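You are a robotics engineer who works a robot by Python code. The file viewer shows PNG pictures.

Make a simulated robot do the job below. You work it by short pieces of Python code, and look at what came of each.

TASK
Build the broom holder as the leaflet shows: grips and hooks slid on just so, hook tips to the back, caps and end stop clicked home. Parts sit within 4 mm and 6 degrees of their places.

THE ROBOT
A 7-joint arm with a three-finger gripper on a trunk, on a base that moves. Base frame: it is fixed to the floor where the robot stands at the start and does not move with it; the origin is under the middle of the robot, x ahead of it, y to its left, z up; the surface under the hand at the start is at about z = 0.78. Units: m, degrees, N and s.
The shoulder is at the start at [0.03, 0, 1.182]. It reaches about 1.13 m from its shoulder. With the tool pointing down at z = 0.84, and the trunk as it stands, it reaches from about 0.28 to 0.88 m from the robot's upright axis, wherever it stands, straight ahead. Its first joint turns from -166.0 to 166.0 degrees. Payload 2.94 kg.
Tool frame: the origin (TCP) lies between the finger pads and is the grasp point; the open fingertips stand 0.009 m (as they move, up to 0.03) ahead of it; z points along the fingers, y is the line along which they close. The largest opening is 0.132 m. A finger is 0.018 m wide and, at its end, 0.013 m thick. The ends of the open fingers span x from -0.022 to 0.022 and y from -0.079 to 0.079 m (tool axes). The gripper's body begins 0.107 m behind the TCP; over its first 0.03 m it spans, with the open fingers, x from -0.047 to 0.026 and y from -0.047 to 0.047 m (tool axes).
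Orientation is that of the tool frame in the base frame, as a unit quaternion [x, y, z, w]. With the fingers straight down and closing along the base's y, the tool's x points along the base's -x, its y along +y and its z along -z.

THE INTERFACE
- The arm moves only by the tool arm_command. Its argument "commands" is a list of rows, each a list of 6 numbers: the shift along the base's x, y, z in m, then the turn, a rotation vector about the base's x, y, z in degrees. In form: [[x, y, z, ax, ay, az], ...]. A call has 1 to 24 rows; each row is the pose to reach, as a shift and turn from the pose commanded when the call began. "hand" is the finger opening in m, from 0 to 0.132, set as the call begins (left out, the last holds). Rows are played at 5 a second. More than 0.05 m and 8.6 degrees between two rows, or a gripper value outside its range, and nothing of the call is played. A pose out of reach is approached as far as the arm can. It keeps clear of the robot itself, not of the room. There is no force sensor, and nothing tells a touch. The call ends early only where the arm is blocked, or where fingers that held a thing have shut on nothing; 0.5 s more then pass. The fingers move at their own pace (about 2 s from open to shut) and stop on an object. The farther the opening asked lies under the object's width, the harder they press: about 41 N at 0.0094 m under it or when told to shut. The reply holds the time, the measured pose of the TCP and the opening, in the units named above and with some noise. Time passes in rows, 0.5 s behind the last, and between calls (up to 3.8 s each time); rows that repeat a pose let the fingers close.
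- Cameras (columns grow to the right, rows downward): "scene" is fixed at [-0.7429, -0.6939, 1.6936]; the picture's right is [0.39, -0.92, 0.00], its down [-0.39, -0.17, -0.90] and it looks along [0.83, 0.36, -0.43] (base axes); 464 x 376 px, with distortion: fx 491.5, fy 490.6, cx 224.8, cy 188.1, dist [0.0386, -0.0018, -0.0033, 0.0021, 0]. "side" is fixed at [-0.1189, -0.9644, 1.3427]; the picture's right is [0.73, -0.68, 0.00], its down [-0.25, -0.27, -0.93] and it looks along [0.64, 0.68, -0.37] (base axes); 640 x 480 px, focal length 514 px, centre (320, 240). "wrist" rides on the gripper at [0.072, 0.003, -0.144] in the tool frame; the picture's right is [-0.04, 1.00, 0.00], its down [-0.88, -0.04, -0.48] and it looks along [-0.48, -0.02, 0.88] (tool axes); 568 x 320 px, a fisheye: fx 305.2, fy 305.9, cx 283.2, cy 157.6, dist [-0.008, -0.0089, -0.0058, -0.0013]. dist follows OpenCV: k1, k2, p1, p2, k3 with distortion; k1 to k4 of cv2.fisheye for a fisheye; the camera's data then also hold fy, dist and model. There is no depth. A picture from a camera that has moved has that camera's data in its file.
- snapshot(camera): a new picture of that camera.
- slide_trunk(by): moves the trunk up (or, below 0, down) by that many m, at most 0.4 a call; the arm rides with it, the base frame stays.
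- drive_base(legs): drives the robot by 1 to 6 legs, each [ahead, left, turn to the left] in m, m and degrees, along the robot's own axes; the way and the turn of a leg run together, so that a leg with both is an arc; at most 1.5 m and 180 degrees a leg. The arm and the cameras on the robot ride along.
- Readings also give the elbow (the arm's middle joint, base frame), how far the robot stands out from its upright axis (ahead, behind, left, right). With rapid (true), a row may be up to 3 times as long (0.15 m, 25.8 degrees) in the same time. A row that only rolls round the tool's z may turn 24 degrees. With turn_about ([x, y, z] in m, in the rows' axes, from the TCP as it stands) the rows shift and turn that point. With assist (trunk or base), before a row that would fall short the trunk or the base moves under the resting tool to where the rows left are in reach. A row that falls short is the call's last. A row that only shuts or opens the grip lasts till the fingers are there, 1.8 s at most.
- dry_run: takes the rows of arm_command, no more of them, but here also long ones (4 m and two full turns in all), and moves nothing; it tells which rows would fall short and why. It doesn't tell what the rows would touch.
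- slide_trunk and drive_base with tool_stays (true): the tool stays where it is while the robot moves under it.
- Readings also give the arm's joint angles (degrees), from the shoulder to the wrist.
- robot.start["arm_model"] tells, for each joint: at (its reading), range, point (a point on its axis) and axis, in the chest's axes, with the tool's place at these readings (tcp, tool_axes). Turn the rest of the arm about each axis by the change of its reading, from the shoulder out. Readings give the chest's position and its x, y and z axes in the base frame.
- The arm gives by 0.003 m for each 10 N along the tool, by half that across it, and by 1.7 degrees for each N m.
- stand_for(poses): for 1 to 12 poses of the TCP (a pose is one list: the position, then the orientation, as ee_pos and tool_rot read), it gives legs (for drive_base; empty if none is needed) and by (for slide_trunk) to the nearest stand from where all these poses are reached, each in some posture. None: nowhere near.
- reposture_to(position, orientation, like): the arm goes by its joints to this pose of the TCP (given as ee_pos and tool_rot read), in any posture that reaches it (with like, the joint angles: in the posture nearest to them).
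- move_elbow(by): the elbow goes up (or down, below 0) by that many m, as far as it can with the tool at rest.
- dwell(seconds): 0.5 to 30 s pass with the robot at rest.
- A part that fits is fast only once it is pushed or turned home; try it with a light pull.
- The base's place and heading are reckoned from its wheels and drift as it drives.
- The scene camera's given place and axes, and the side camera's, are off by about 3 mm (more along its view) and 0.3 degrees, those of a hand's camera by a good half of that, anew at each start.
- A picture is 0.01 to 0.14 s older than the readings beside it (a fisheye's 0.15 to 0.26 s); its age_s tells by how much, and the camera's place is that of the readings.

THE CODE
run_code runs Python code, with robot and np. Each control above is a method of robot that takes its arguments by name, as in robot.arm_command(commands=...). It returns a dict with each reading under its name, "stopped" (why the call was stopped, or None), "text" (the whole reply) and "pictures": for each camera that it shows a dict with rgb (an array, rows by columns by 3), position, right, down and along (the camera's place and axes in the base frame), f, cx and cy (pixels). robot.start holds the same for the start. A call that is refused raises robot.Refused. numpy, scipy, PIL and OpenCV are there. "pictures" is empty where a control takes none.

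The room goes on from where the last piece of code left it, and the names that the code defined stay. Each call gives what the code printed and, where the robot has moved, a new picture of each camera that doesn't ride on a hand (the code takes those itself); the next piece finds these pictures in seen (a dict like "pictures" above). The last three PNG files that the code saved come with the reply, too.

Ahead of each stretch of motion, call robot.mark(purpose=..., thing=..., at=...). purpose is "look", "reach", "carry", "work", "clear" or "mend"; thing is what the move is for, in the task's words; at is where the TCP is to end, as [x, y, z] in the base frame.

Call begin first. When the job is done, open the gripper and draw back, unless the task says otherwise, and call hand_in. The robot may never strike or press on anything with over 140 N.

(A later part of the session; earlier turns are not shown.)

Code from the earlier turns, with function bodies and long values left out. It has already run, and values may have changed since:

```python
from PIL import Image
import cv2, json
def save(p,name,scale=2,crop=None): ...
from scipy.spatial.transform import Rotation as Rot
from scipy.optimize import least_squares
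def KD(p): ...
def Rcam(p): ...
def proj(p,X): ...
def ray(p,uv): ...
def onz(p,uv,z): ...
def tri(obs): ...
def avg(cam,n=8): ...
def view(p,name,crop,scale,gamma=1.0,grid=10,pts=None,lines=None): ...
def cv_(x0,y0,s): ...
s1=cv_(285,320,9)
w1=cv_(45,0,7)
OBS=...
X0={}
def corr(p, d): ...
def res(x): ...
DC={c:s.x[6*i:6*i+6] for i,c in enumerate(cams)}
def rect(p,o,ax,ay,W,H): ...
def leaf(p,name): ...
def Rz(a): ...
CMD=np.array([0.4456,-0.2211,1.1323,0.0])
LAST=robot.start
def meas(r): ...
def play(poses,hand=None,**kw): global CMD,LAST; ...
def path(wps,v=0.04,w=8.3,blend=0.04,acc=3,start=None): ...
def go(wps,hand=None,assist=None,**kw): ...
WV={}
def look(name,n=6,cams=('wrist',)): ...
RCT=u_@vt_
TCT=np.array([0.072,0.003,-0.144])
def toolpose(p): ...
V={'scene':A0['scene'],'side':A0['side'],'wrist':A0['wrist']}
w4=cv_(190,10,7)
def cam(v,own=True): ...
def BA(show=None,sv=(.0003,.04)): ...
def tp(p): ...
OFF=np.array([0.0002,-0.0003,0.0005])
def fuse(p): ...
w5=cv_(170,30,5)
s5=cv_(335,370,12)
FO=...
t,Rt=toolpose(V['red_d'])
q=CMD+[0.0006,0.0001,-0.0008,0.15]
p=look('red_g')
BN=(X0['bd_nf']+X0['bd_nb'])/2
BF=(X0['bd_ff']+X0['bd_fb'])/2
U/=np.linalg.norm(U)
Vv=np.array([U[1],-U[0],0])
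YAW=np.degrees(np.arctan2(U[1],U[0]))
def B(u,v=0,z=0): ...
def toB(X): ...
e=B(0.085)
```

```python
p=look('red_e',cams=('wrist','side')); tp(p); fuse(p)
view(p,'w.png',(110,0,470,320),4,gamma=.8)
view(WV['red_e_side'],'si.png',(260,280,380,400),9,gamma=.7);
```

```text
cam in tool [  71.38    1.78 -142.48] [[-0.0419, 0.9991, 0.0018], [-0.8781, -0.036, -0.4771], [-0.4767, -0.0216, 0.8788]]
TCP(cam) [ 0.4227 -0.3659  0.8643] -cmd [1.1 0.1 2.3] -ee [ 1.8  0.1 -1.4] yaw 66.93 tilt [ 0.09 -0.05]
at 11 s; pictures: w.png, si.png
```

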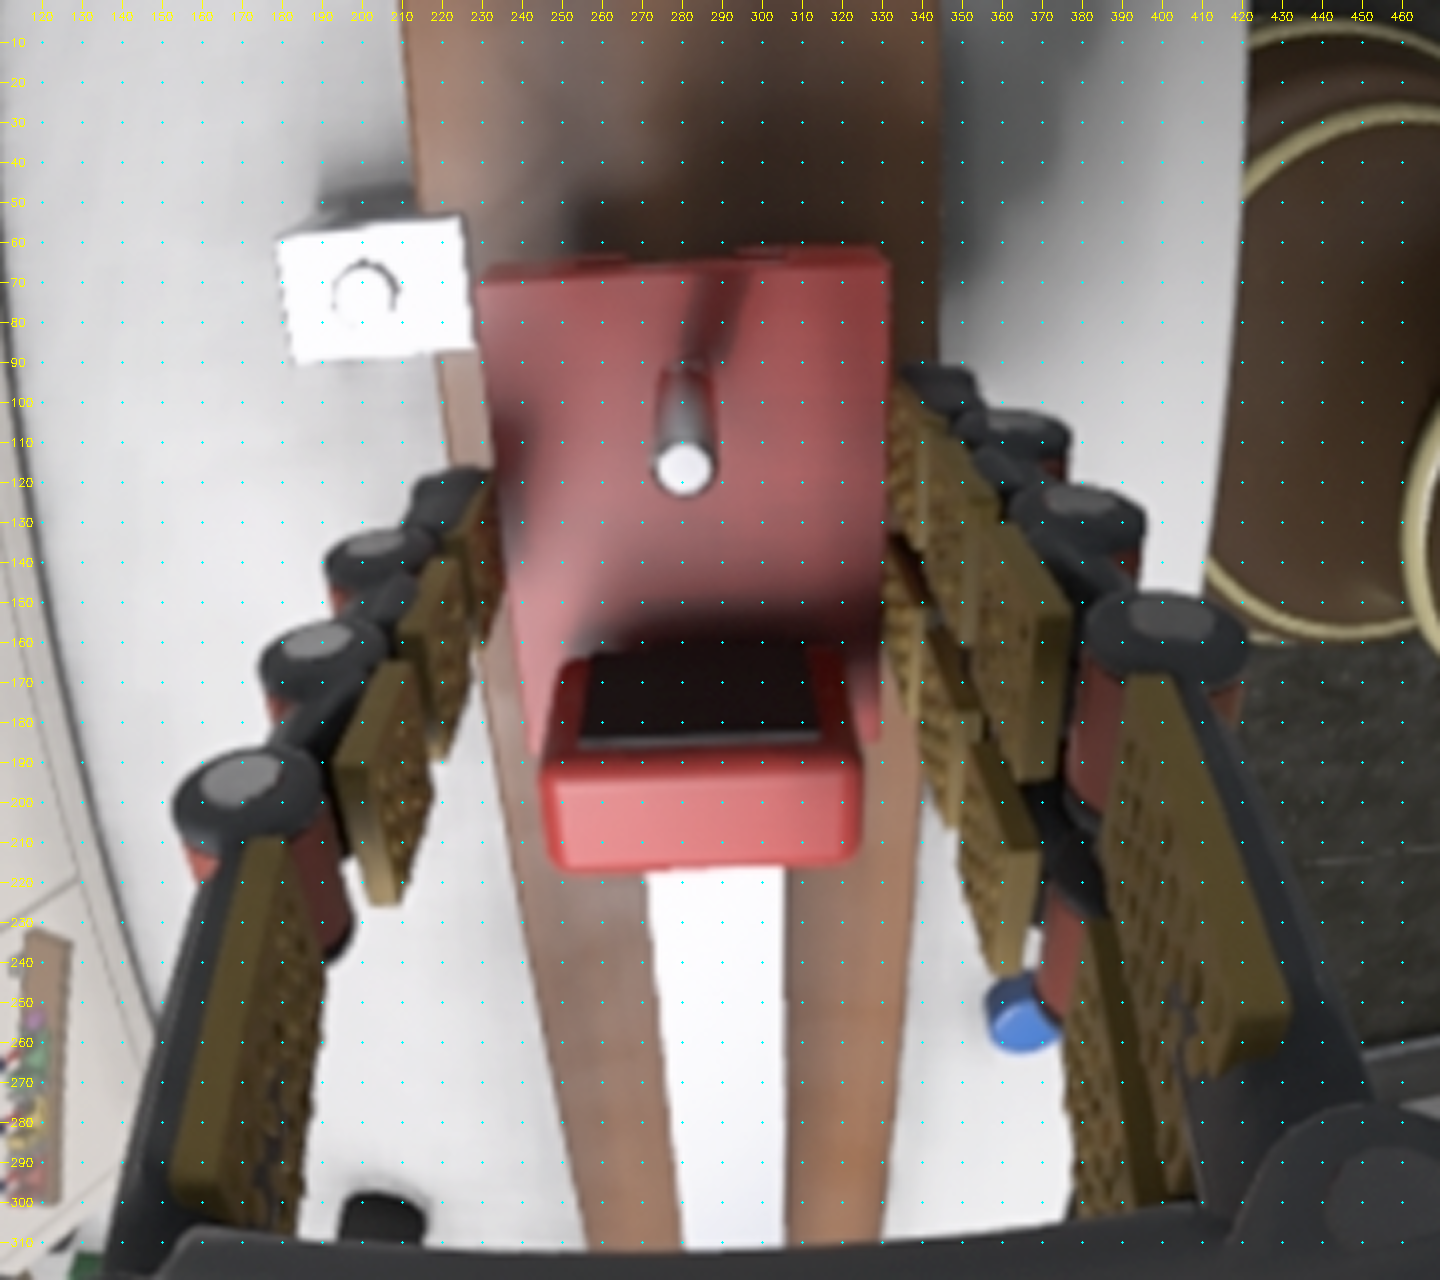

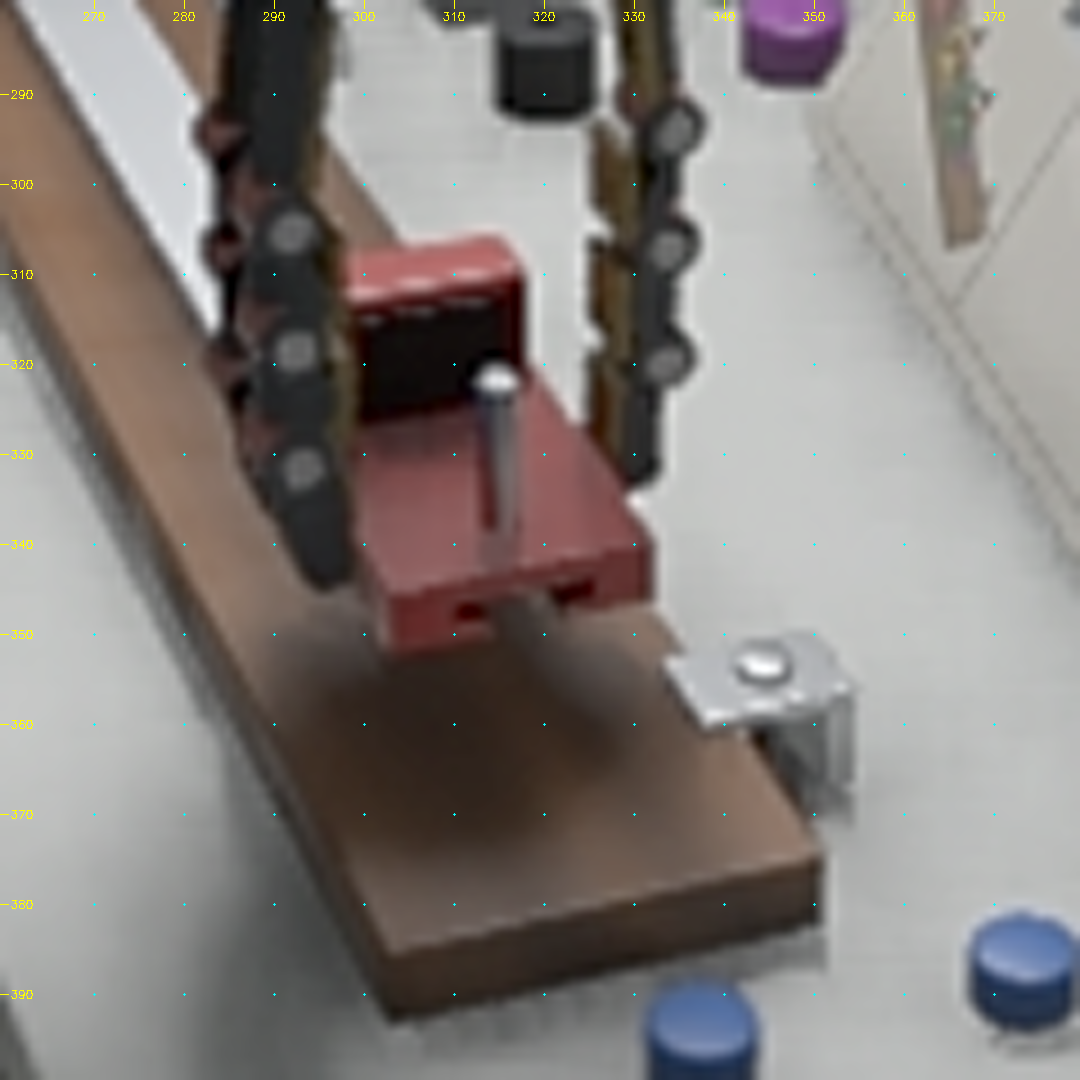

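```python
from scipy.ndimage import map_coordinates, gaussian_filter1d
def edgepts(p,P3,rng=3.0,lin=1.0,minG=3):
    # P3: ordered 3D samples along an edge; returns image edge points, normals, strength
    uv=proj(p,P3); t=np.gradient(uv,axis=0); t/=np.linalg.norm(t,axis=1)[:,None]; n=np.c_[-t[:,1],t[:,0]]
    s=np.arange(-rng-2,rng+2.01,.1); im=255*(p['rgbf']/255)**lin
    prof=0
    for o in (-.7,0,.7):
        q=uv[:,None,:]+s[None,:,None]*n[:,None,:]+o*t[:,None,:]
        prof=prof+np.stack([map_coordinates(im[...,c],[q[...,1],q[...,0]],order=1,mode='nearest') for c in range(3)],-1)/3
    g=np.linalg.norm(gaussian_filter1d(prof,6,axis=1,order=1),axis=2)*10
    g[:,np.abs(s)>rng]=0; i=g.argmax(1); G=g.max(1)
    H,W=im.shape[:2]
    ok=(G>minG)&(np.abs(s[i])<rng-.15)&(uv[:,0]>2)&(uv[:,0]<W-3)&(uv[:,1]>2)&(uv[:,1]<H-3)
    return uv+s[i][:,None]*n,n,ok
def fit(views,model,x0,free=None,rngs=(4,2.5,1.5),prior=None,draw=None,lin=1.0):
    # model(x,p)-> list of ordered 3D sample arrays
    x=np.array(x0,float); free=list(range(len(x))) if free is None else free
    for rng in rngs:
        E=[[edgepts(p,P,rng,lin) for P in model(x,p)] for p in views]
        def res(y):
            z=x.copy(); z[free]=y; r=[]
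            for p,Ep in zip(views,E):
                for P,(e,n,ok) in zip(model(z,p),Ep): r.append((((proj(p,P)-e)*n).sum(1))[ok])
            if prior is not None: r.append(((z-np.array(x0))/np.array(prior))[free]*.5)
            return np.concatenate(r)
        s=least_squares(res,x[free],loss='cauchy',f_scale=.4,x_scale='jac'); x[free]=s.x
    print('fit n',len(s.fun),'mad',np.median(np.abs(s.fun)).round(2))
    if draw:
        name,crop,sc=draw; p=views[0]
        if crop is None:
            uv=proj(p,np.vstack(model(x,p))); H,W=p['rgb'].shape[:2]
            crop=(max(0,int(uv[:,0].min())-25),max(0,int(uv[:,1].min())-25),min(W,int(uv[:,0].max())+25),min(H,int(uv[:,1].max())+25)); sc=max(1,int(sc/max(crop[2]-crop[0],crop[3]-crop[1])))
        im=view(p,None,crop,sc,gamma=.7)
        T=lambda q:(int(round(((q[0]-crop[0]+.5)*sc-.5)*16)),int(round(((q[1]-crop[1]+.5)*sc-.5)*16)))
        for P,(e,n,ok) in zip(model(x,p),E[0]):
            q=proj(p,P)
            for i in range(len(q)-1): cv2.line(im,T(q[i]),T(q[i+1]),(0,255,0),1,cv2.LINE_AA,4)
            for a in e[ok]: cv2.circle(im,T(a),24,(255,0,255),-1,cv2.LINE_AA,4)
        Image.fromarray(im).save(name)
    return x
def seg(a,b,n=20): return np.linspace(np.array(a,float),np.array(b,float),n)
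def place(x,L): return [P@Rz(x[3]).T+x[:3] for P in L]
def fr(p): return corr(p,DC[p['cam']])
GL,GW,GH=.075,.0553,.0125
def gripm(x,p):  # x: centre bottom, heading toward jaw, width
    w=x[4]/2;l=GL/2
    return place(x,[seg([-l+.002,w,GH],[l-.002,w,GH],40),seg([-l+.002,-w,GH],[l-.002,-w,GH],40),seg([-l,-.007,GH],[-l,.007,GH],10),seg([-l,-w+.002,0],[-l,-.010,0],10),seg([-l,w-.002,0],[-l,.010,0],10)])
def boardm(rb,rr):
    def m(x,p):
        L=[]
        for sg in (1,-1):
            for a,b in rb: L.append(seg([a,sg*x[4]/2,0],[b,sg*x[4]/2,0],30))
            for a,b in rr: L.append(seg([a,sg*x[5]/2,.0095],[b,sg*x[5]/2,.0095],40))
        return place(x,L)
    return m
pc=fr(p); t,Rt=toolpose(p)
g=fit([pc],gripm,[t[0],t[1],t[2]-.031,YAW,GW],free=[0,1,3,4],draw=('a.png',None,800))
b=fit([pc],boardm([(0.01,0.035),(0.19,0.32)],[(0.19,0.30)]),[*BN,YAW,.088,.030],free=[0,3,4,5],draw=('b.png',None,1000))
print(g,b,toB(g[:3])*1000,toB(t)*1000,toB(b[:3]+Rz(b[3])@[.085,0,0])*1000)
print(LAST['text'])
```

```text
fit n 99 mad 0.3
fit n 193 mad 0.11
[ 4.21523850e-01 -3.67034950e-01  8.32928017e-01  6.74020998e+01
  5.51193848e-02] [ 3.89640008e-01 -4.44251384e-01  7.98859568e-01  6.72970317e+01
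  8.92584505e-02  2.84824433e-02] [[84.007971    0.32480458 34.06844865]] [[84.99462825  0.21476388 65.06844865]] [[85.47056043  0.70638513  0.        ]]
time_s: 10.9
ee_pos: [0.4209, -0.366, 0.8657]
tool_rot: [-0.551, 0.834, 0.0, -0.001]
finger_gap: 0.0557
joint angles: [43.2, 21.8, 35.4, 93.5, 0.0, 29.0, -110.1]
elbow: [0.244, -0.2015, 1.4757]
joints allow a turn about the tool's z of: [280.0, -60.0]
trunk travel left (down, up): [-0.246, 0.294]
robot x, y, heading: [0.0007, 0.003, -0.0]
stands out: [0.488, 0.27, 0.27, 0.457]
chest position: [0.0041, -0.0025, 1.1812]
chest axes: [[1.0, 0.0, -0.0038], [0.0, 1.0, 0.0021], [0.0038, -0.0021, 1.0]]
at 11 s; pictures: a.png, b.png
```

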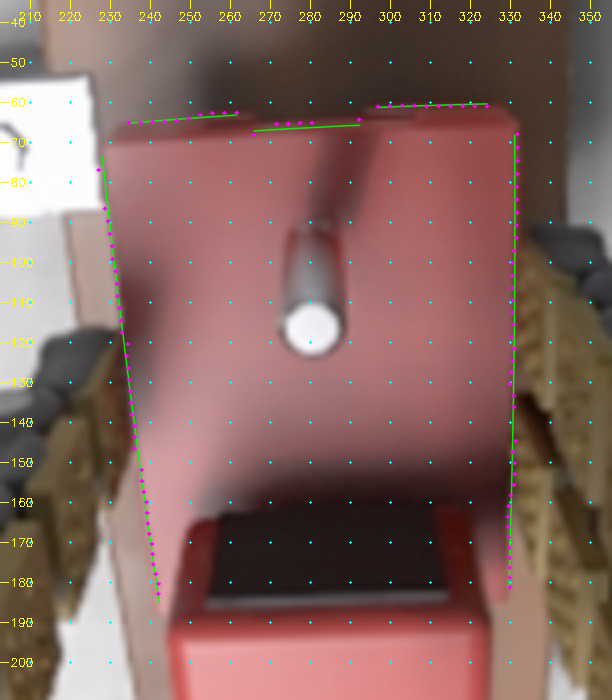

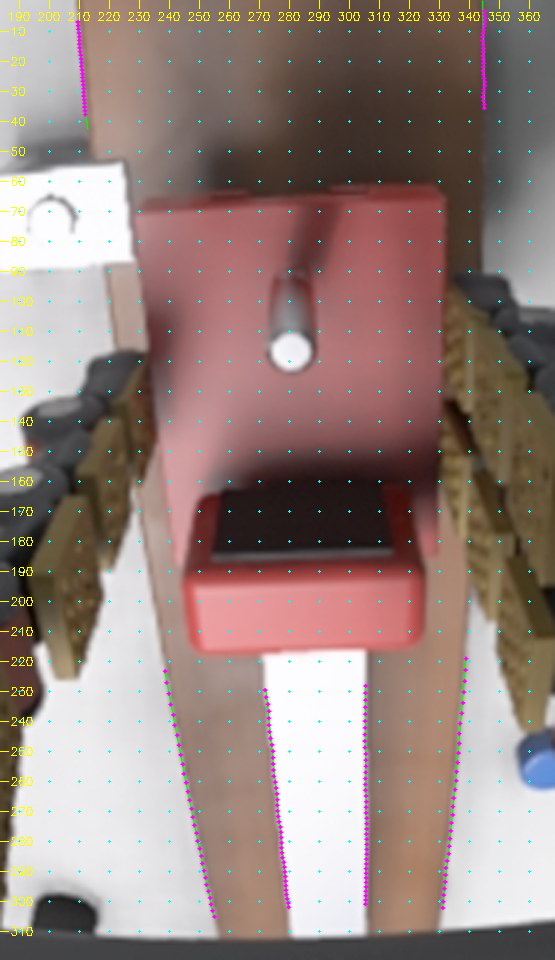

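```python
e=B(0.088,0.0004)
robot.mark(purpose='carry',thing='red grip',at=[e[0],e[1],0.829])
r=go([e[0],e[1],0.8288,YAW],v=0.014)
p=look('red_s',cams=('wrist','side')); tp(p); fuse(p)
pc=fr(p); t,Rt=toolpose(p)
g=fit([pc],gripm,[t[0],t[1],t[2]-.031,YAW,GW],free=[0,1,3,4],draw=('a.png',None,800))
b=fit([pc],boardm([(0.012,0.035),(0.19,0.28)],[(0.175,0.27)]),[*BN,YAW,.088,.030],free=[0,3,4,5],draw=('b.png',None,1000))
print(g,b,toB(g[:3])*1000,toB(t)*1000,toB(b[:3]+Rz(b[3])@[.085,0,0])*1000)
view(WV['red_s_side'],'si.png',(275,305,365,395),12,gamma=.7);
```

```text
t 12.1 cmd [ 0.4232 -0.3634  0.8288 67.0235] err mm [ 1.2 -1.4  3.2] yaw -0.12 tilt [ 0.22 -0.13] gap 0.0557 J [42.9, 24.9, 36.7, 92.0, 0.3, 26.1, -110.0] stop None
cam in tool [  71.63    2.98 -144.08] [[-0.0445, 0.999, -0.0022], [-0.878, -0.0401, -0.4771], [-0.4767, -0.0193, 0.8789]]
TCP(cam) [ 0.4247 -0.3643  0.8322] -cmd [ 1.5 -0.9  3.4] -ee [0.3 0.5 0.2] yaw 66.78 tilt [ 0.21 -0.02]
fit n 102 mad 0.29
fit n 178 mad 0.11
[ 4.23865516e-01 -3.64941159e-01  7.99897507e-01  6.71037132e+01
  5.51828482e-02] [ 3.89094018e-01 -4.44251384e-01  7.98859568e-01  6.70598661e+01
  8.66686145e-02  2.75521090e-02] [[86.84972805  1.66337719  1.03793888]] [[87.62178074  1.50852842 32.03793888]] [[85.25838268  0.55555131  0.        ]]
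at 12 s; pictures: scene, side, a.png, b.png, si.png
```

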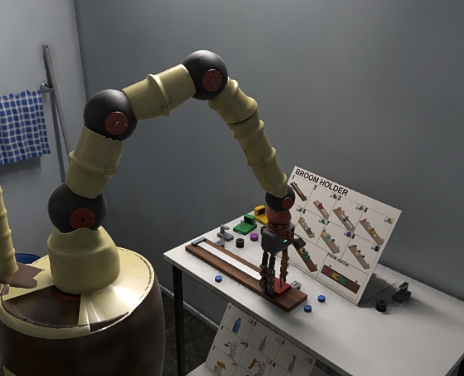

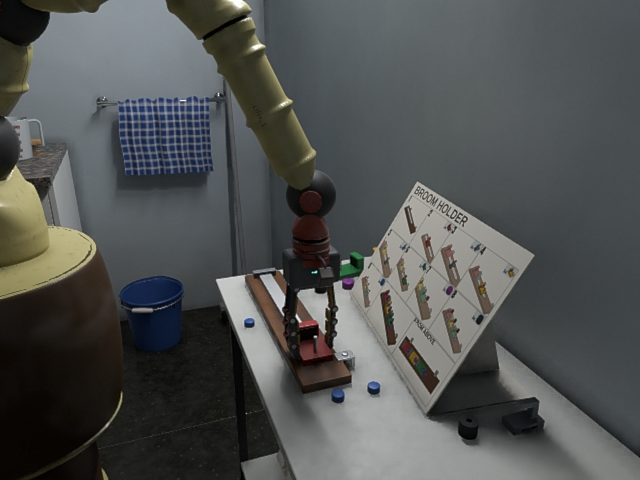

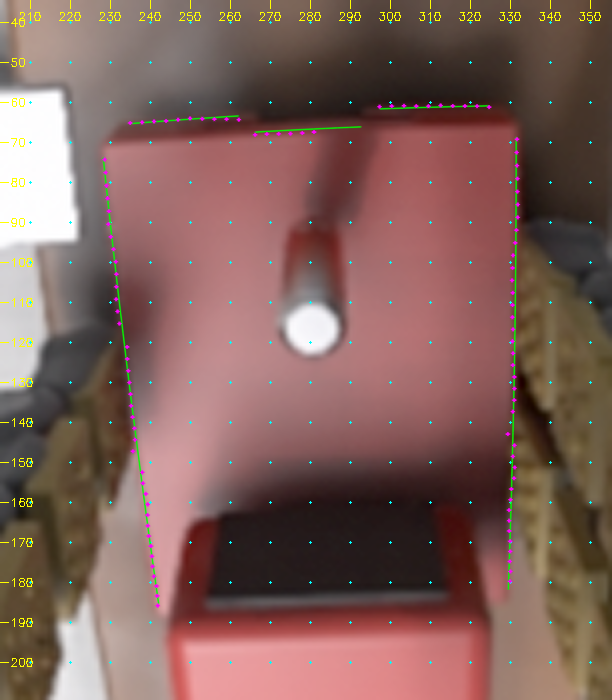

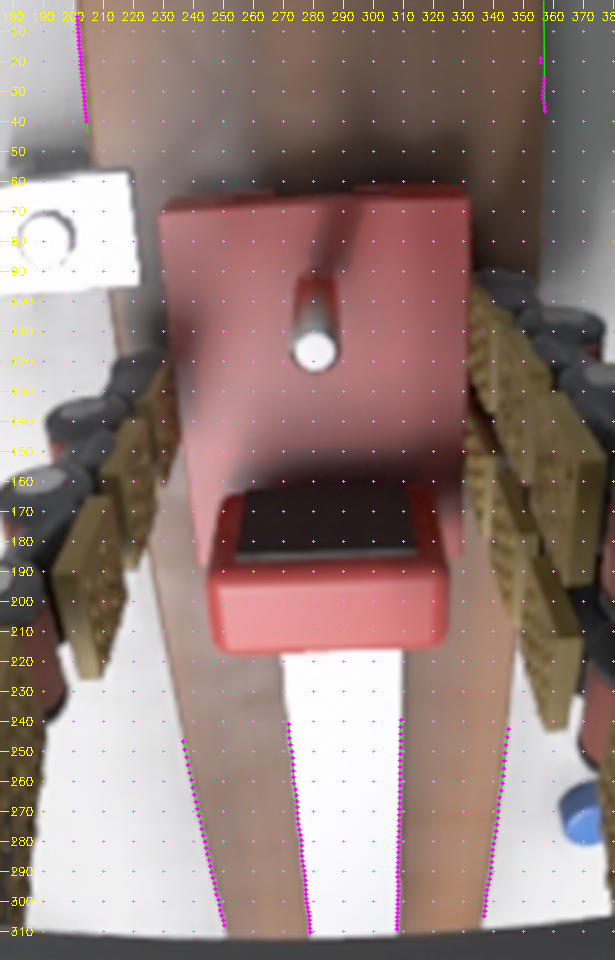

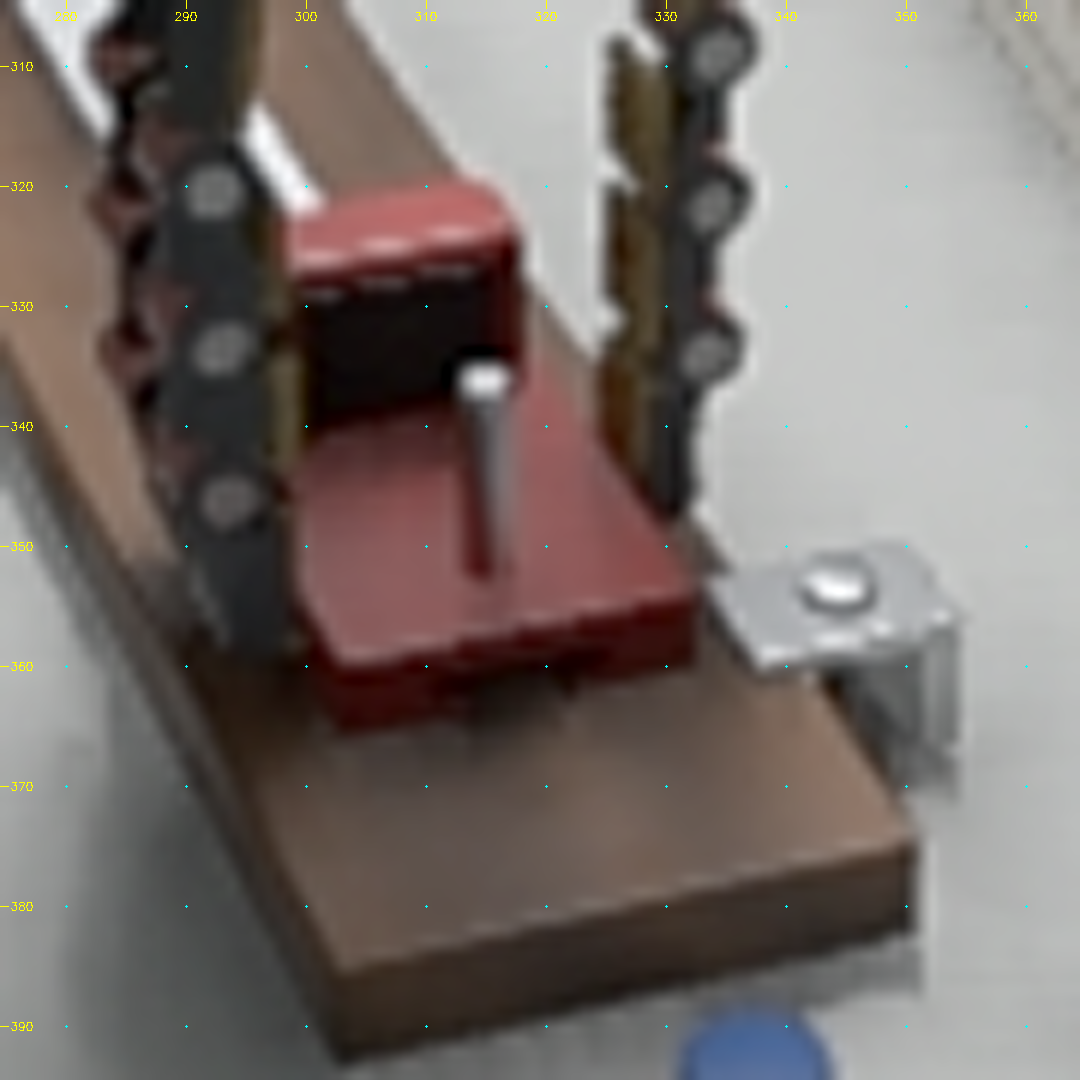

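```python
def rest(s=0.5):
    global LAST
    r=robot.dwell(seconds=s); LAST=r; m,t=meas(r); e=m-CMD; e[3]=(e[3]+180)%360-180
    print('rest t',r['time_s'],'err mm',(e[:3]*1000).round(1),'yaw',e[3].round(2),'tilt',t.round(2),'gap',r['finger_gap'],'J',r['joint angles'])
rest()
p=look('red_s2',cams=('wrist','side')); tp(p); fuse(p)
pc=fr(p); t,Rt=toolpose(p)
g=fit([pc],gripm,[t[0],t[1],t[2]-.031,YAW,GW],free=[0,1,3,4])
b=fit([pc],boardm([(0.012,0.035),(0.19,0.28)],[(0.175,0.27)]),[*BN,YAW,.088,.030],free=[0,3,4,5],draw=('b.png',None,1000))
print(g,b,toB(g[:3])*1000,toB(t)*1000,toB(b[:3]+Rz(b[3])@[.085,0,0])*1000)
view(WV['red_s2_side'],'si.png',(275,305,365,395),12,gamma=.7);
```

```text
rest t 12.6 err mm [ 1.2 -1.4  3.2] yaw -0.12 tilt [ 0.22 -0.13] gap 0.0557 J [42.9, 24.9, 36.7, 91.9, 0.3, 26.2, -110.0]
cam in tool [  71.63    2.98 -144.08] [[-0.0449, 0.999, -0.0022], [-0.8779, -0.0405, -0.4771], [-0.4767, -0.0194, 0.8788]]
TCP(cam) [ 0.4247 -0.3643  0.8322] -cmd [ 1.5 -0.9  3.4] -ee [0.3 0.5 0.2] yaw 66.76 tilt [ 0.2  -0.01]
fit n 103 mad 0.23
fit n 191 mad 0.12
[ 4.23877451e-01 -3.64885592e-01  7.99898636e-01  6.70979988e+01
  5.51791734e-02] [ 3.88680226e-01 -4.44251384e-01  7.98859568e-01  6.70360330e+01
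  8.81762742e-02  2.81126093e-02] [[86.90554588  1.65267485  1.03906853]] [[87.62384694  1.51207508 32.03906853]] [[85.09687306  0.209945    0.        ]]
at 13 s; pictures: scene, side, b.png, si.png
```

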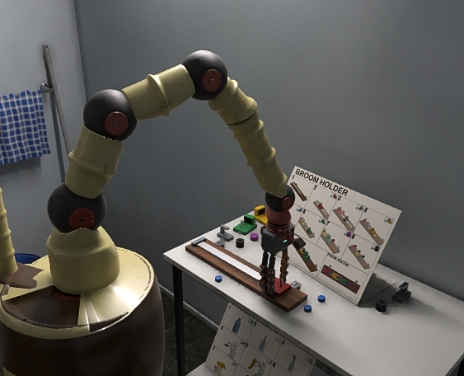

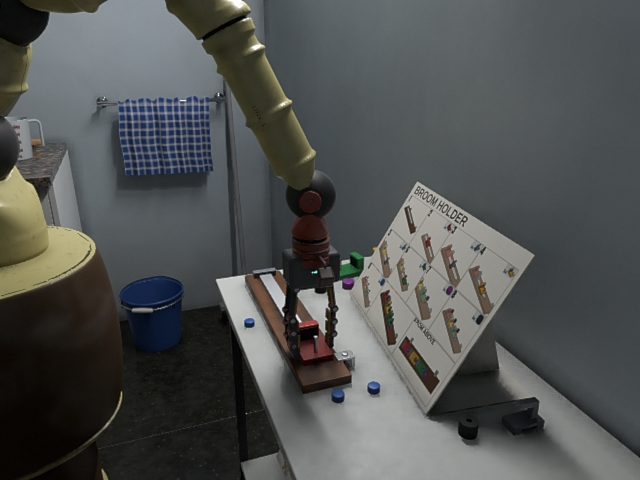

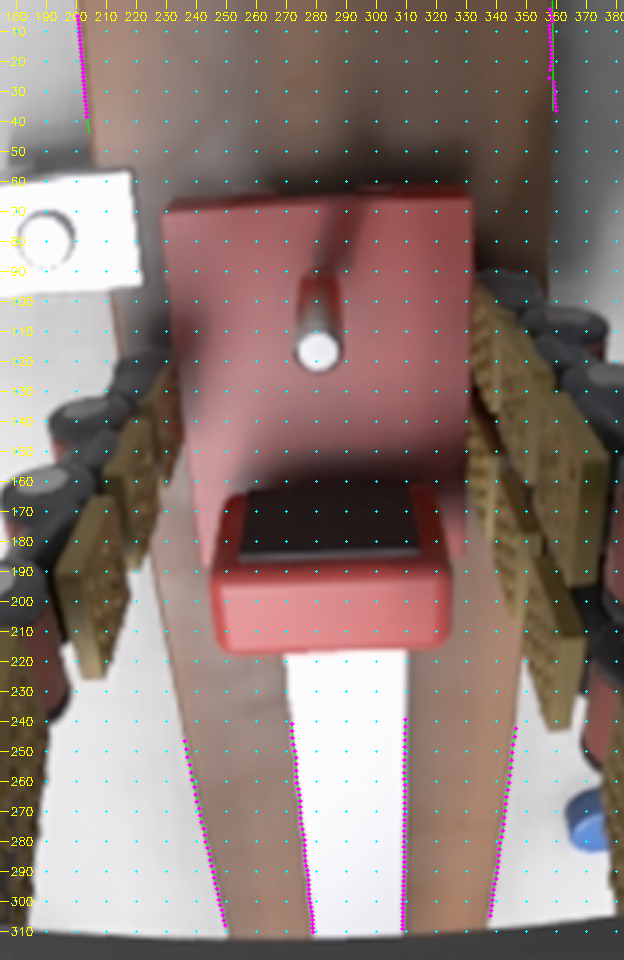

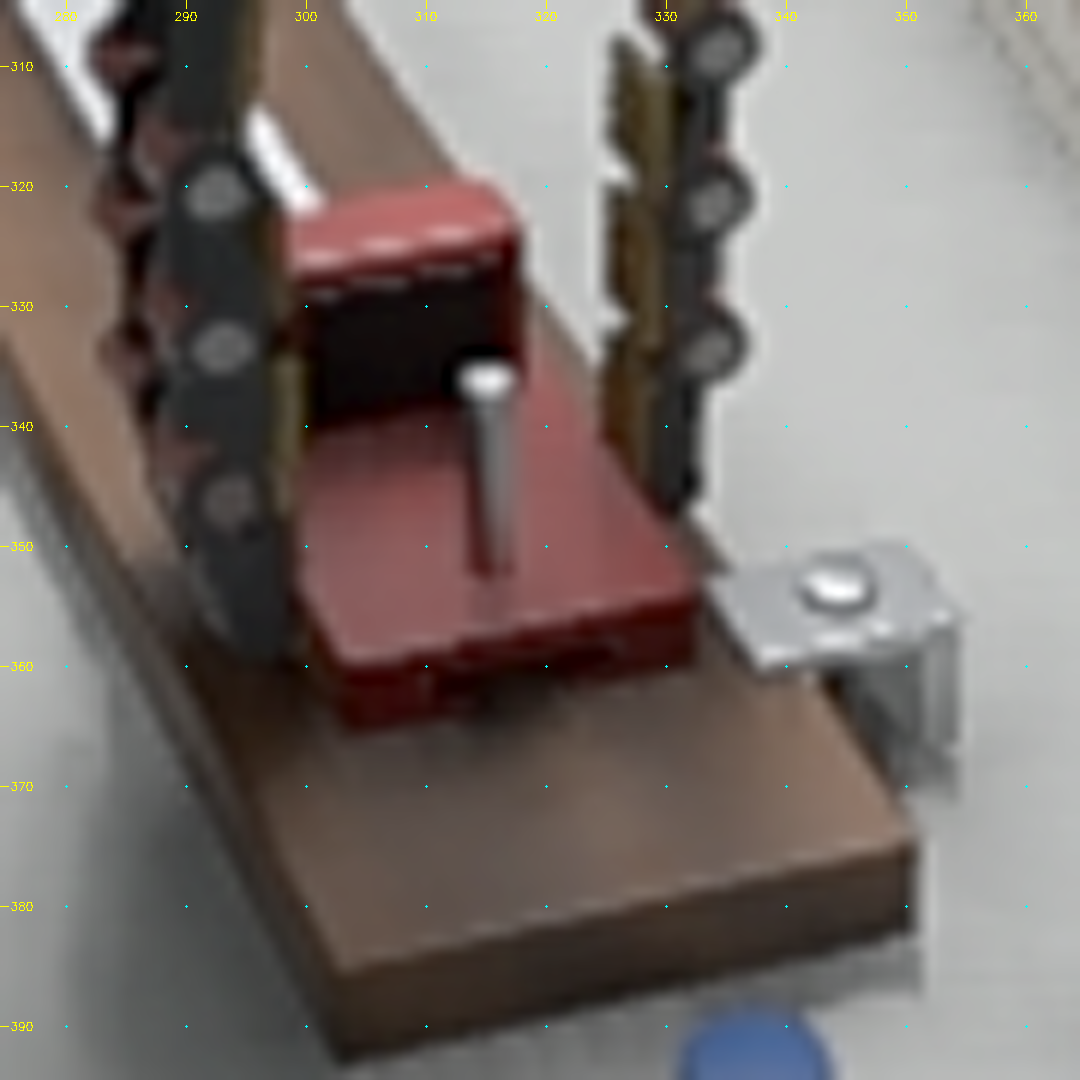

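```python
def gside(x,p):
    w=GW/2;l=GL/2
    return place(x,[seg([-l,-w+.003,GH],[-l,w-.003,GH],25),seg([-l+.002,-w,GH],[-l+.022,-w,GH],8),seg([-l+.002,w,GH],[-l+.012,w,GH],6),seg([-l,-w+.002,0],[-l,-.012,0],8),seg([-l,w-.002,0],[-l,.012,0],8)])
for nm,z in [('red_e_side',.833),('red_s2_side',.80)]:
    q=fr(WV[nm]); x0=[*g[:2],z,g[3]]
    if nm=='red_e_side': x0[:2]=g[:2]-U[:2]*.003
    gs=fit([q],lambda x,p:gside(np.r_[np.array(x0[:2])+x[0]*Vv[:2],x[1],x0[3]],p),[0,z],rngs=(2,1.5,1),draw=('a.png',None,900)); print(nm,gs,gs[1]-BN[2])
view(pc,'w.png',(160,30,260,120),10,gamma=1.5,pts=[X0['clampscrew'],B(.0417,.0373,.004),B(.0662,.0364,.004)])
view(fr(WV['red_s2_side']),'si.png',(290,320,365,398),14,gamma=.7,pts=[X0[k] for k in ['clampscrew','bd_nf','bd_nb','bd_nf_b','bd_nb_b']]+[B(.0417,.0373,.004),B(.0662,.0364,.004)]);
```

```text
fit n 53 mad 0.2
red_e_side [-0.00187957  0.83242739] 0.033567818342288724
fit n 55 mad 0.11
red_s2_side [1.45478813e-04 8.00600683e-01] 0.0017411155628098696
at 13 s; pictures: a.png, w.png, si.png
```

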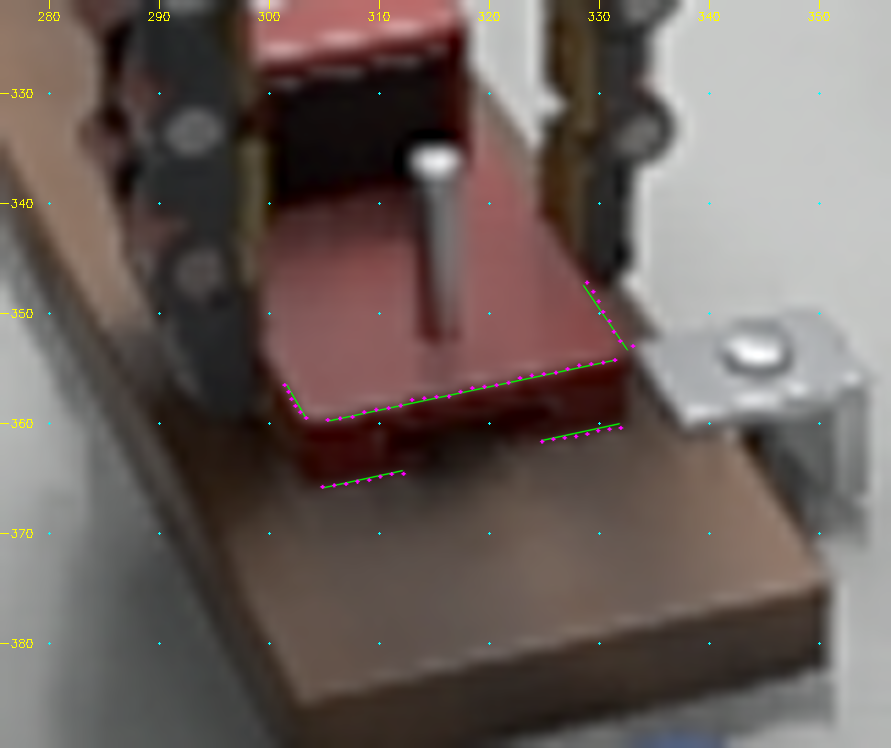

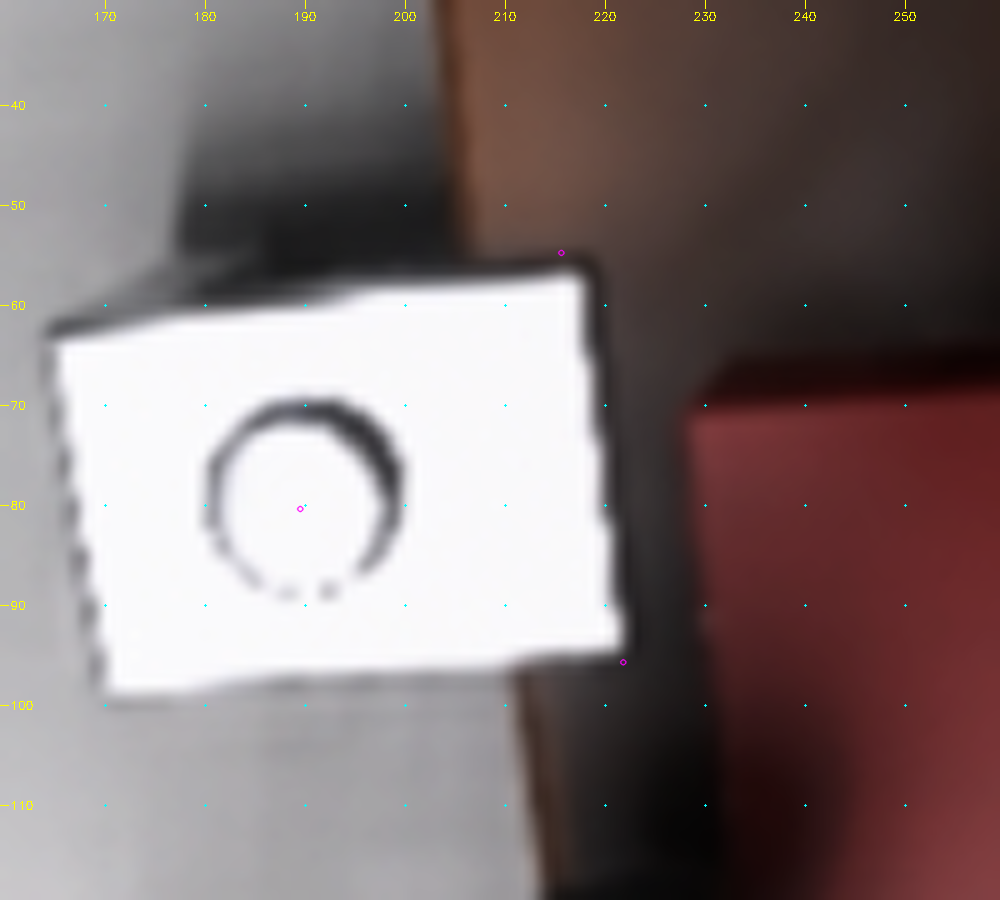

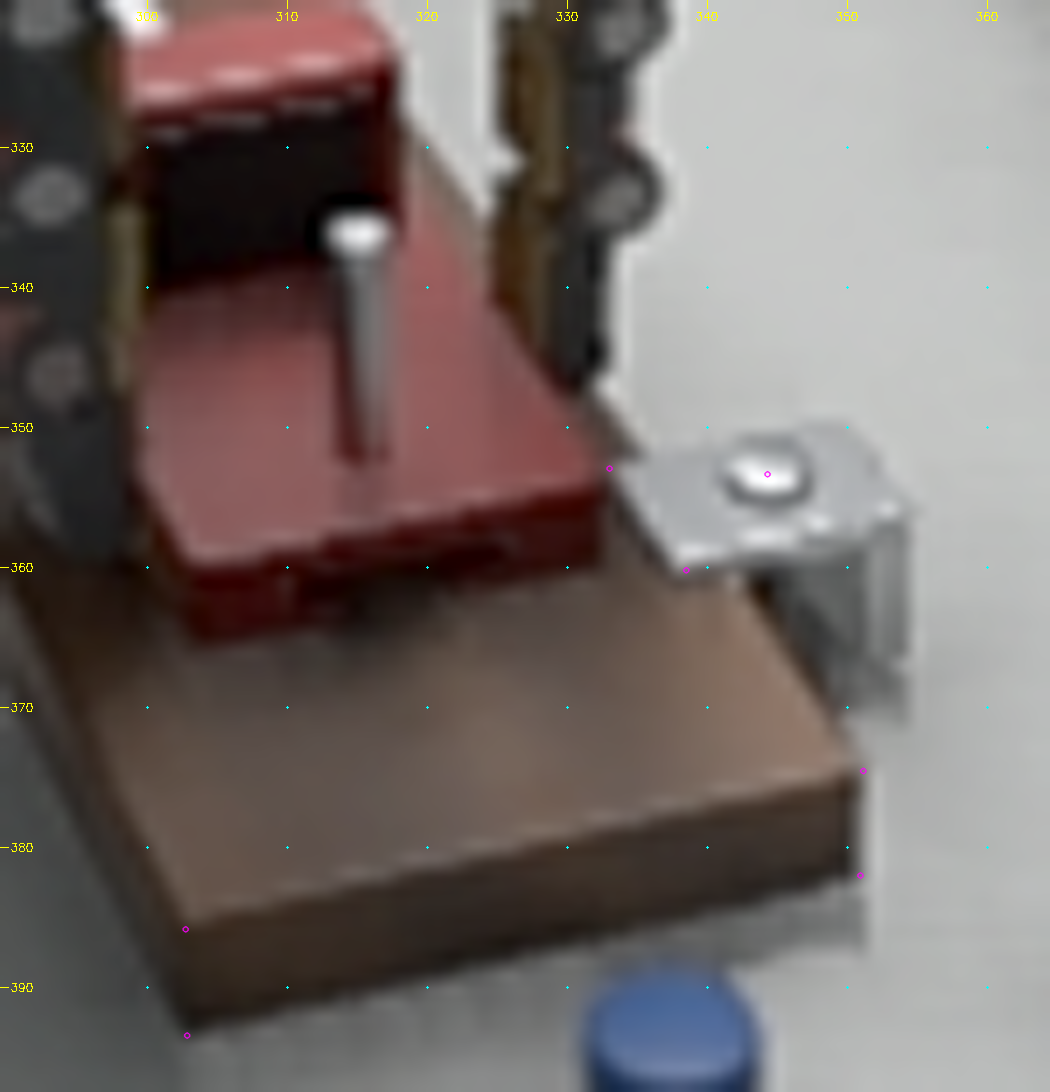

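```python
def goh(wps,hand=None,hold=2,**kw):
    if np.ndim(wps)==1: wps=[wps]
    P=path(wps,**kw); r=play(P,hand); rest(); return r
e=B(0.102,-0.0008); f=B(0.386)
robot.mark(purpose='work',thing='red grip, slid along the rail',at=[f[0],f[1],0.829])
goh([[*B(0.092,-0.0008)[:2],0.8286,YAW],[e[0],e[1],0.8286,YAW]],v=0.006,acc=2)
def chk(name,rb,rr,side=None,dz=.031):
    global p,pc,g,b
    p=look(name,cams=('wrist','side')); tp(p); fuse(p)
    pc=fr(p); t,Rt=toolpose(p)
    g=fit([pc],gripm,[t[0],t[1],t[2]-dz,YAW,GW],free=[0,1,3,4])
    b=fit([pc],boardm(rb,rr),[*BN,YAW,.088,.028],free=[0,3,4,5] if rr else [0,3,4],draw=('b.png',(150,0,420,320),3))
    gu=toB(g[:3])[0]
    print('grip',(gu*1000).round(1),g[3].round(2),(g[4]*1000).round(2),'tcp',(toB(t)*1000).round(1),'board v',(toB(b[:3]+Rz(b[3])@[gu[0],0,0])[0,1]*1000).round(1),b[3].round(2),(b[4:]*1000).round(2))
    if side: view(WV[name+'_side'],'si.png',side,10,gamma=.7)
chk('red_i',[(0.026,0.036),(0.20,0.29)],[(0.19,0.28)],(275,300,365,390))
```

```text
t 13.8 cmd [ 0.4275 -0.35    0.8286 67.0235] err mm [ 0.2 -1.1  4.5] yaw -0.28 tilt [ 0.16 -0.03] gap 0.0557 J [41.5, 24.2, 37.1, 92.8, 0.3, 25.6, -108.6] stop None
rest t 14.3 err mm [ 0.3 -0.9  4.5] yaw -0.28 tilt [ 0.16 -0.03] gap 0.0557 J [41.5, 24.2, 37.1, 92.8, 0.3, 25.6, -108.6]
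cam in tool [  73.27    1.6  -143.35] [[-0.0431, 0.9991, 0.0007], [-0.8782, -0.0376, -0.4769], [-0.4764, -0.0212, 0.879]]
TCP(cam) [ 0.4289 -0.3526  0.8326] -cmd [ 1.4 -2.5  4. ] -ee [ 1.1 -1.7 -0.5] yaw 66.71 tilt [ 0.29 -0.01]
fit n 102 mad 0.23
fit n 189 mad 0.2
grip [100.5   0.3   1.4] 66.98 55.22 tcp [[101.2   0.2  32.4]] board v 0.6 67.09 [87.91 28.07]
at 14 s; pictures: scene, side, b.png, si.png
```

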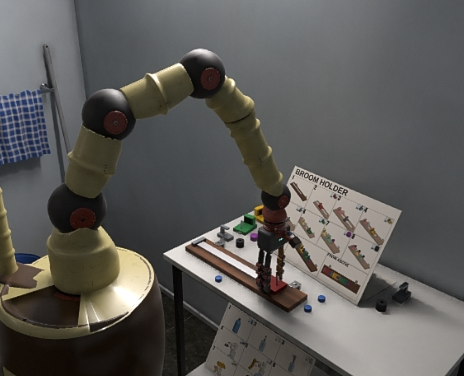

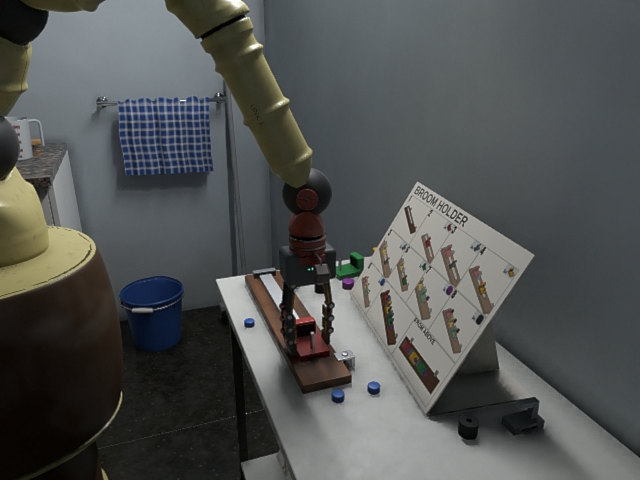

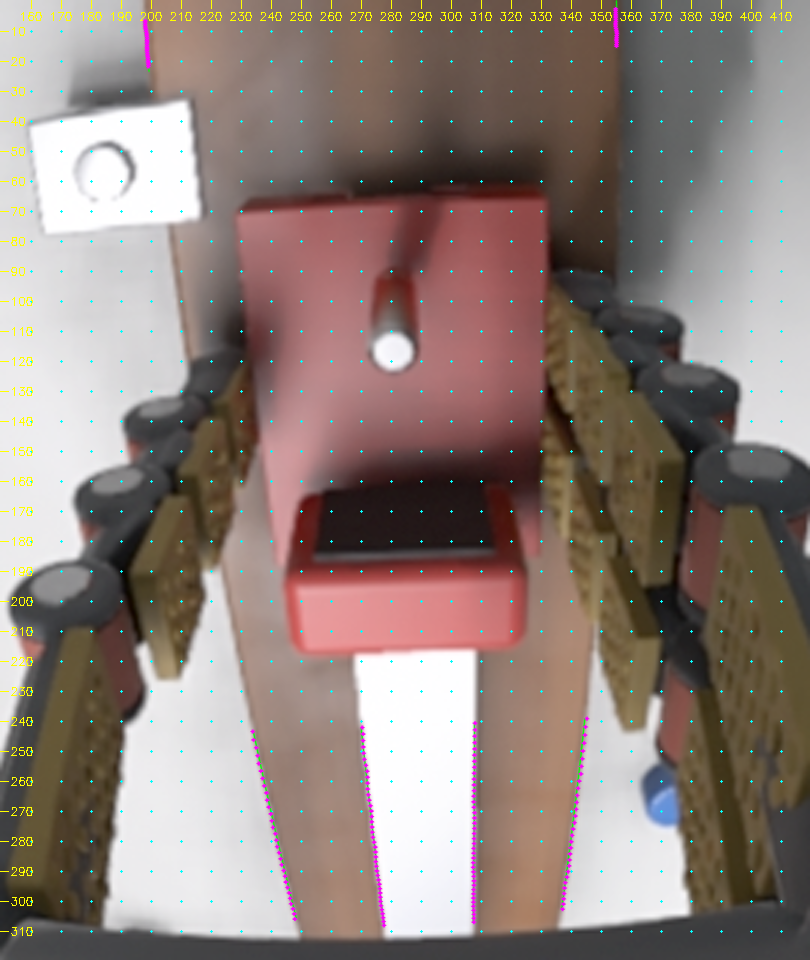

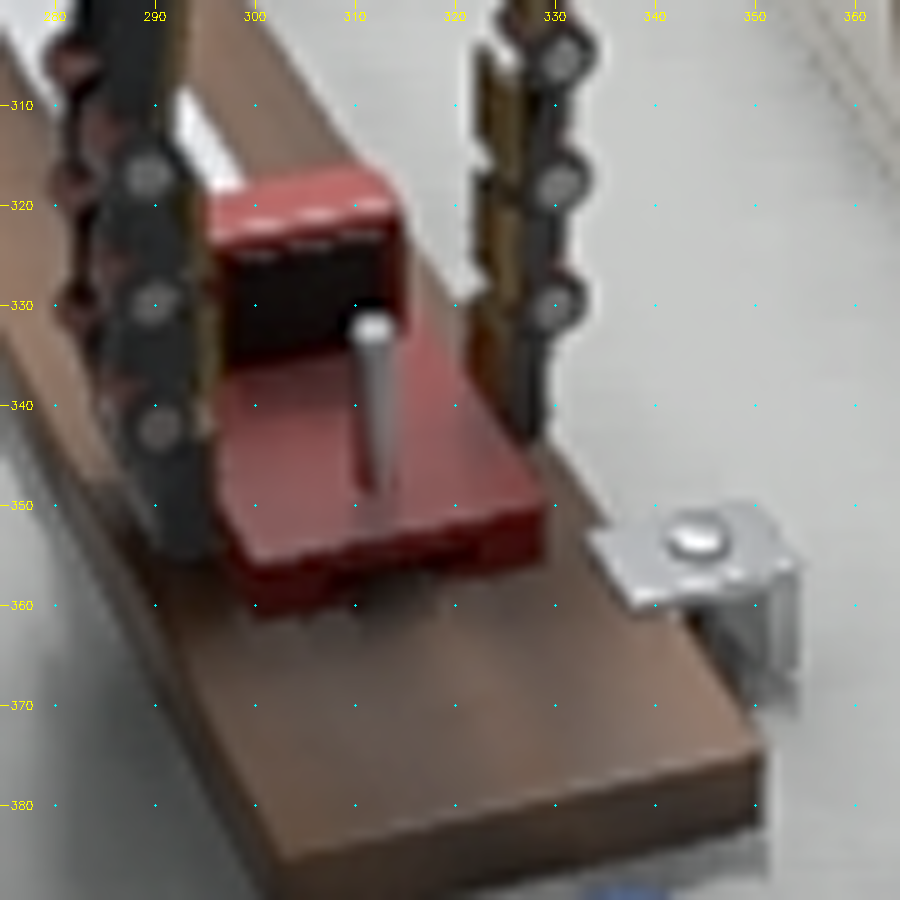

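```python
print(toB(onz(fr(WV['red_s2']),[190.0,79.4],X0['clampscrew'][2]))*1000, toB(onz(fr(WV['red_i']),[184.4,57.3],X0['clampscrew'][2]))*1000)
for nm in ['red_s2_side','red_i_side']:
    gs=fit([fr(WV[nm])],lambda x,p:gside(np.r_[B(x[0],x[1],.001),YAW],p),[.087 if 's2' in nm else .1,0],rngs=(2,1.5,1)); print(nm,gs)
```

```text
[[54.08294874 53.55330709  6.397755  ]] [[54.34157196 53.77853191  6.397755  ]]
fit n 55 mad 0.11
red_s2_side [0.08790705 0.00219888]
fit n 54 mad 0.1
red_i_side [0.10173432 0.00049204]
at 14 s; pictures: none, as the robot has not moved
```

```python
def slide(u1,v1,z1,yaw=None,vmax=0.025,v0=0.005):
    u0,v0_,_=toB(CMD[:3])[0]; z0=CMD[2]; D=u1-u0; n=2
    while True:
        i=np.arange(n); sp=np.minimum(vmax,np.minimum(v0*(1+.6*i),0.003*(n-i)**1.3))
        if sp.sum()>=D: break
        n+=1
    s=np.cumsum(sp)/sp.sum()
    P=[[*B(u0+D*a,v0_+(v1-v0_)*a)[:2],z0+(z1-z0)*min(1,a*D/min(D,.05)),CMD[3] if yaw is None else yaw] for a in s]
    return play(P)
slide(0.3865,-0.0003,0.8300); rest()
chk('red_f',[(0.31,0.335)],[],(225,215,325,315))
```

```text
t 18.5 cmd [ 0.539  -0.0883  0.83   67.0235] err mm [-0.9 -0.   2.7] yaw -0.12 tilt [-0.1  -0.06] gap 0.0557 J [9.9, 22.5, 38.1, 94.6, -0.1, 24.5, -76.7] stop None
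rest t 19.0 err mm [-0.8 -0.1  2.8] yaw -0.28 tilt [0. 0.] gap 0.0557 J [10.0, 22.4, 38.1, 94.7, 0.0, 24.5, -76.8]
cam in tool [  72.34    1.67 -144.  ] [[-0.0432, 0.9991, 0.0], [-0.8791, -0.038, -0.4752], [-0.4747, -0.0205, 0.8799]]
TCP(cam) [ 0.5394 -0.0894  0.8328] -cmd [ 0.4 -1.1  2.8] -ee [ 1.2 -1.  -0. ] yaw 66.7 tilt [ 0.04 -0.06]
fit n 84 mad 0.22
fit n 55 mad 0.09
grip [ 3.869e+02 -1.000e-01  1.900e+00] 66.95 55.1 tcp [[ 3.861e+02 -1.000e-01  3.290e+01]] board v 0.3 66.85 [88.5 28. ]
at 19 s; pictures: scene, side, b.png, si.png
```

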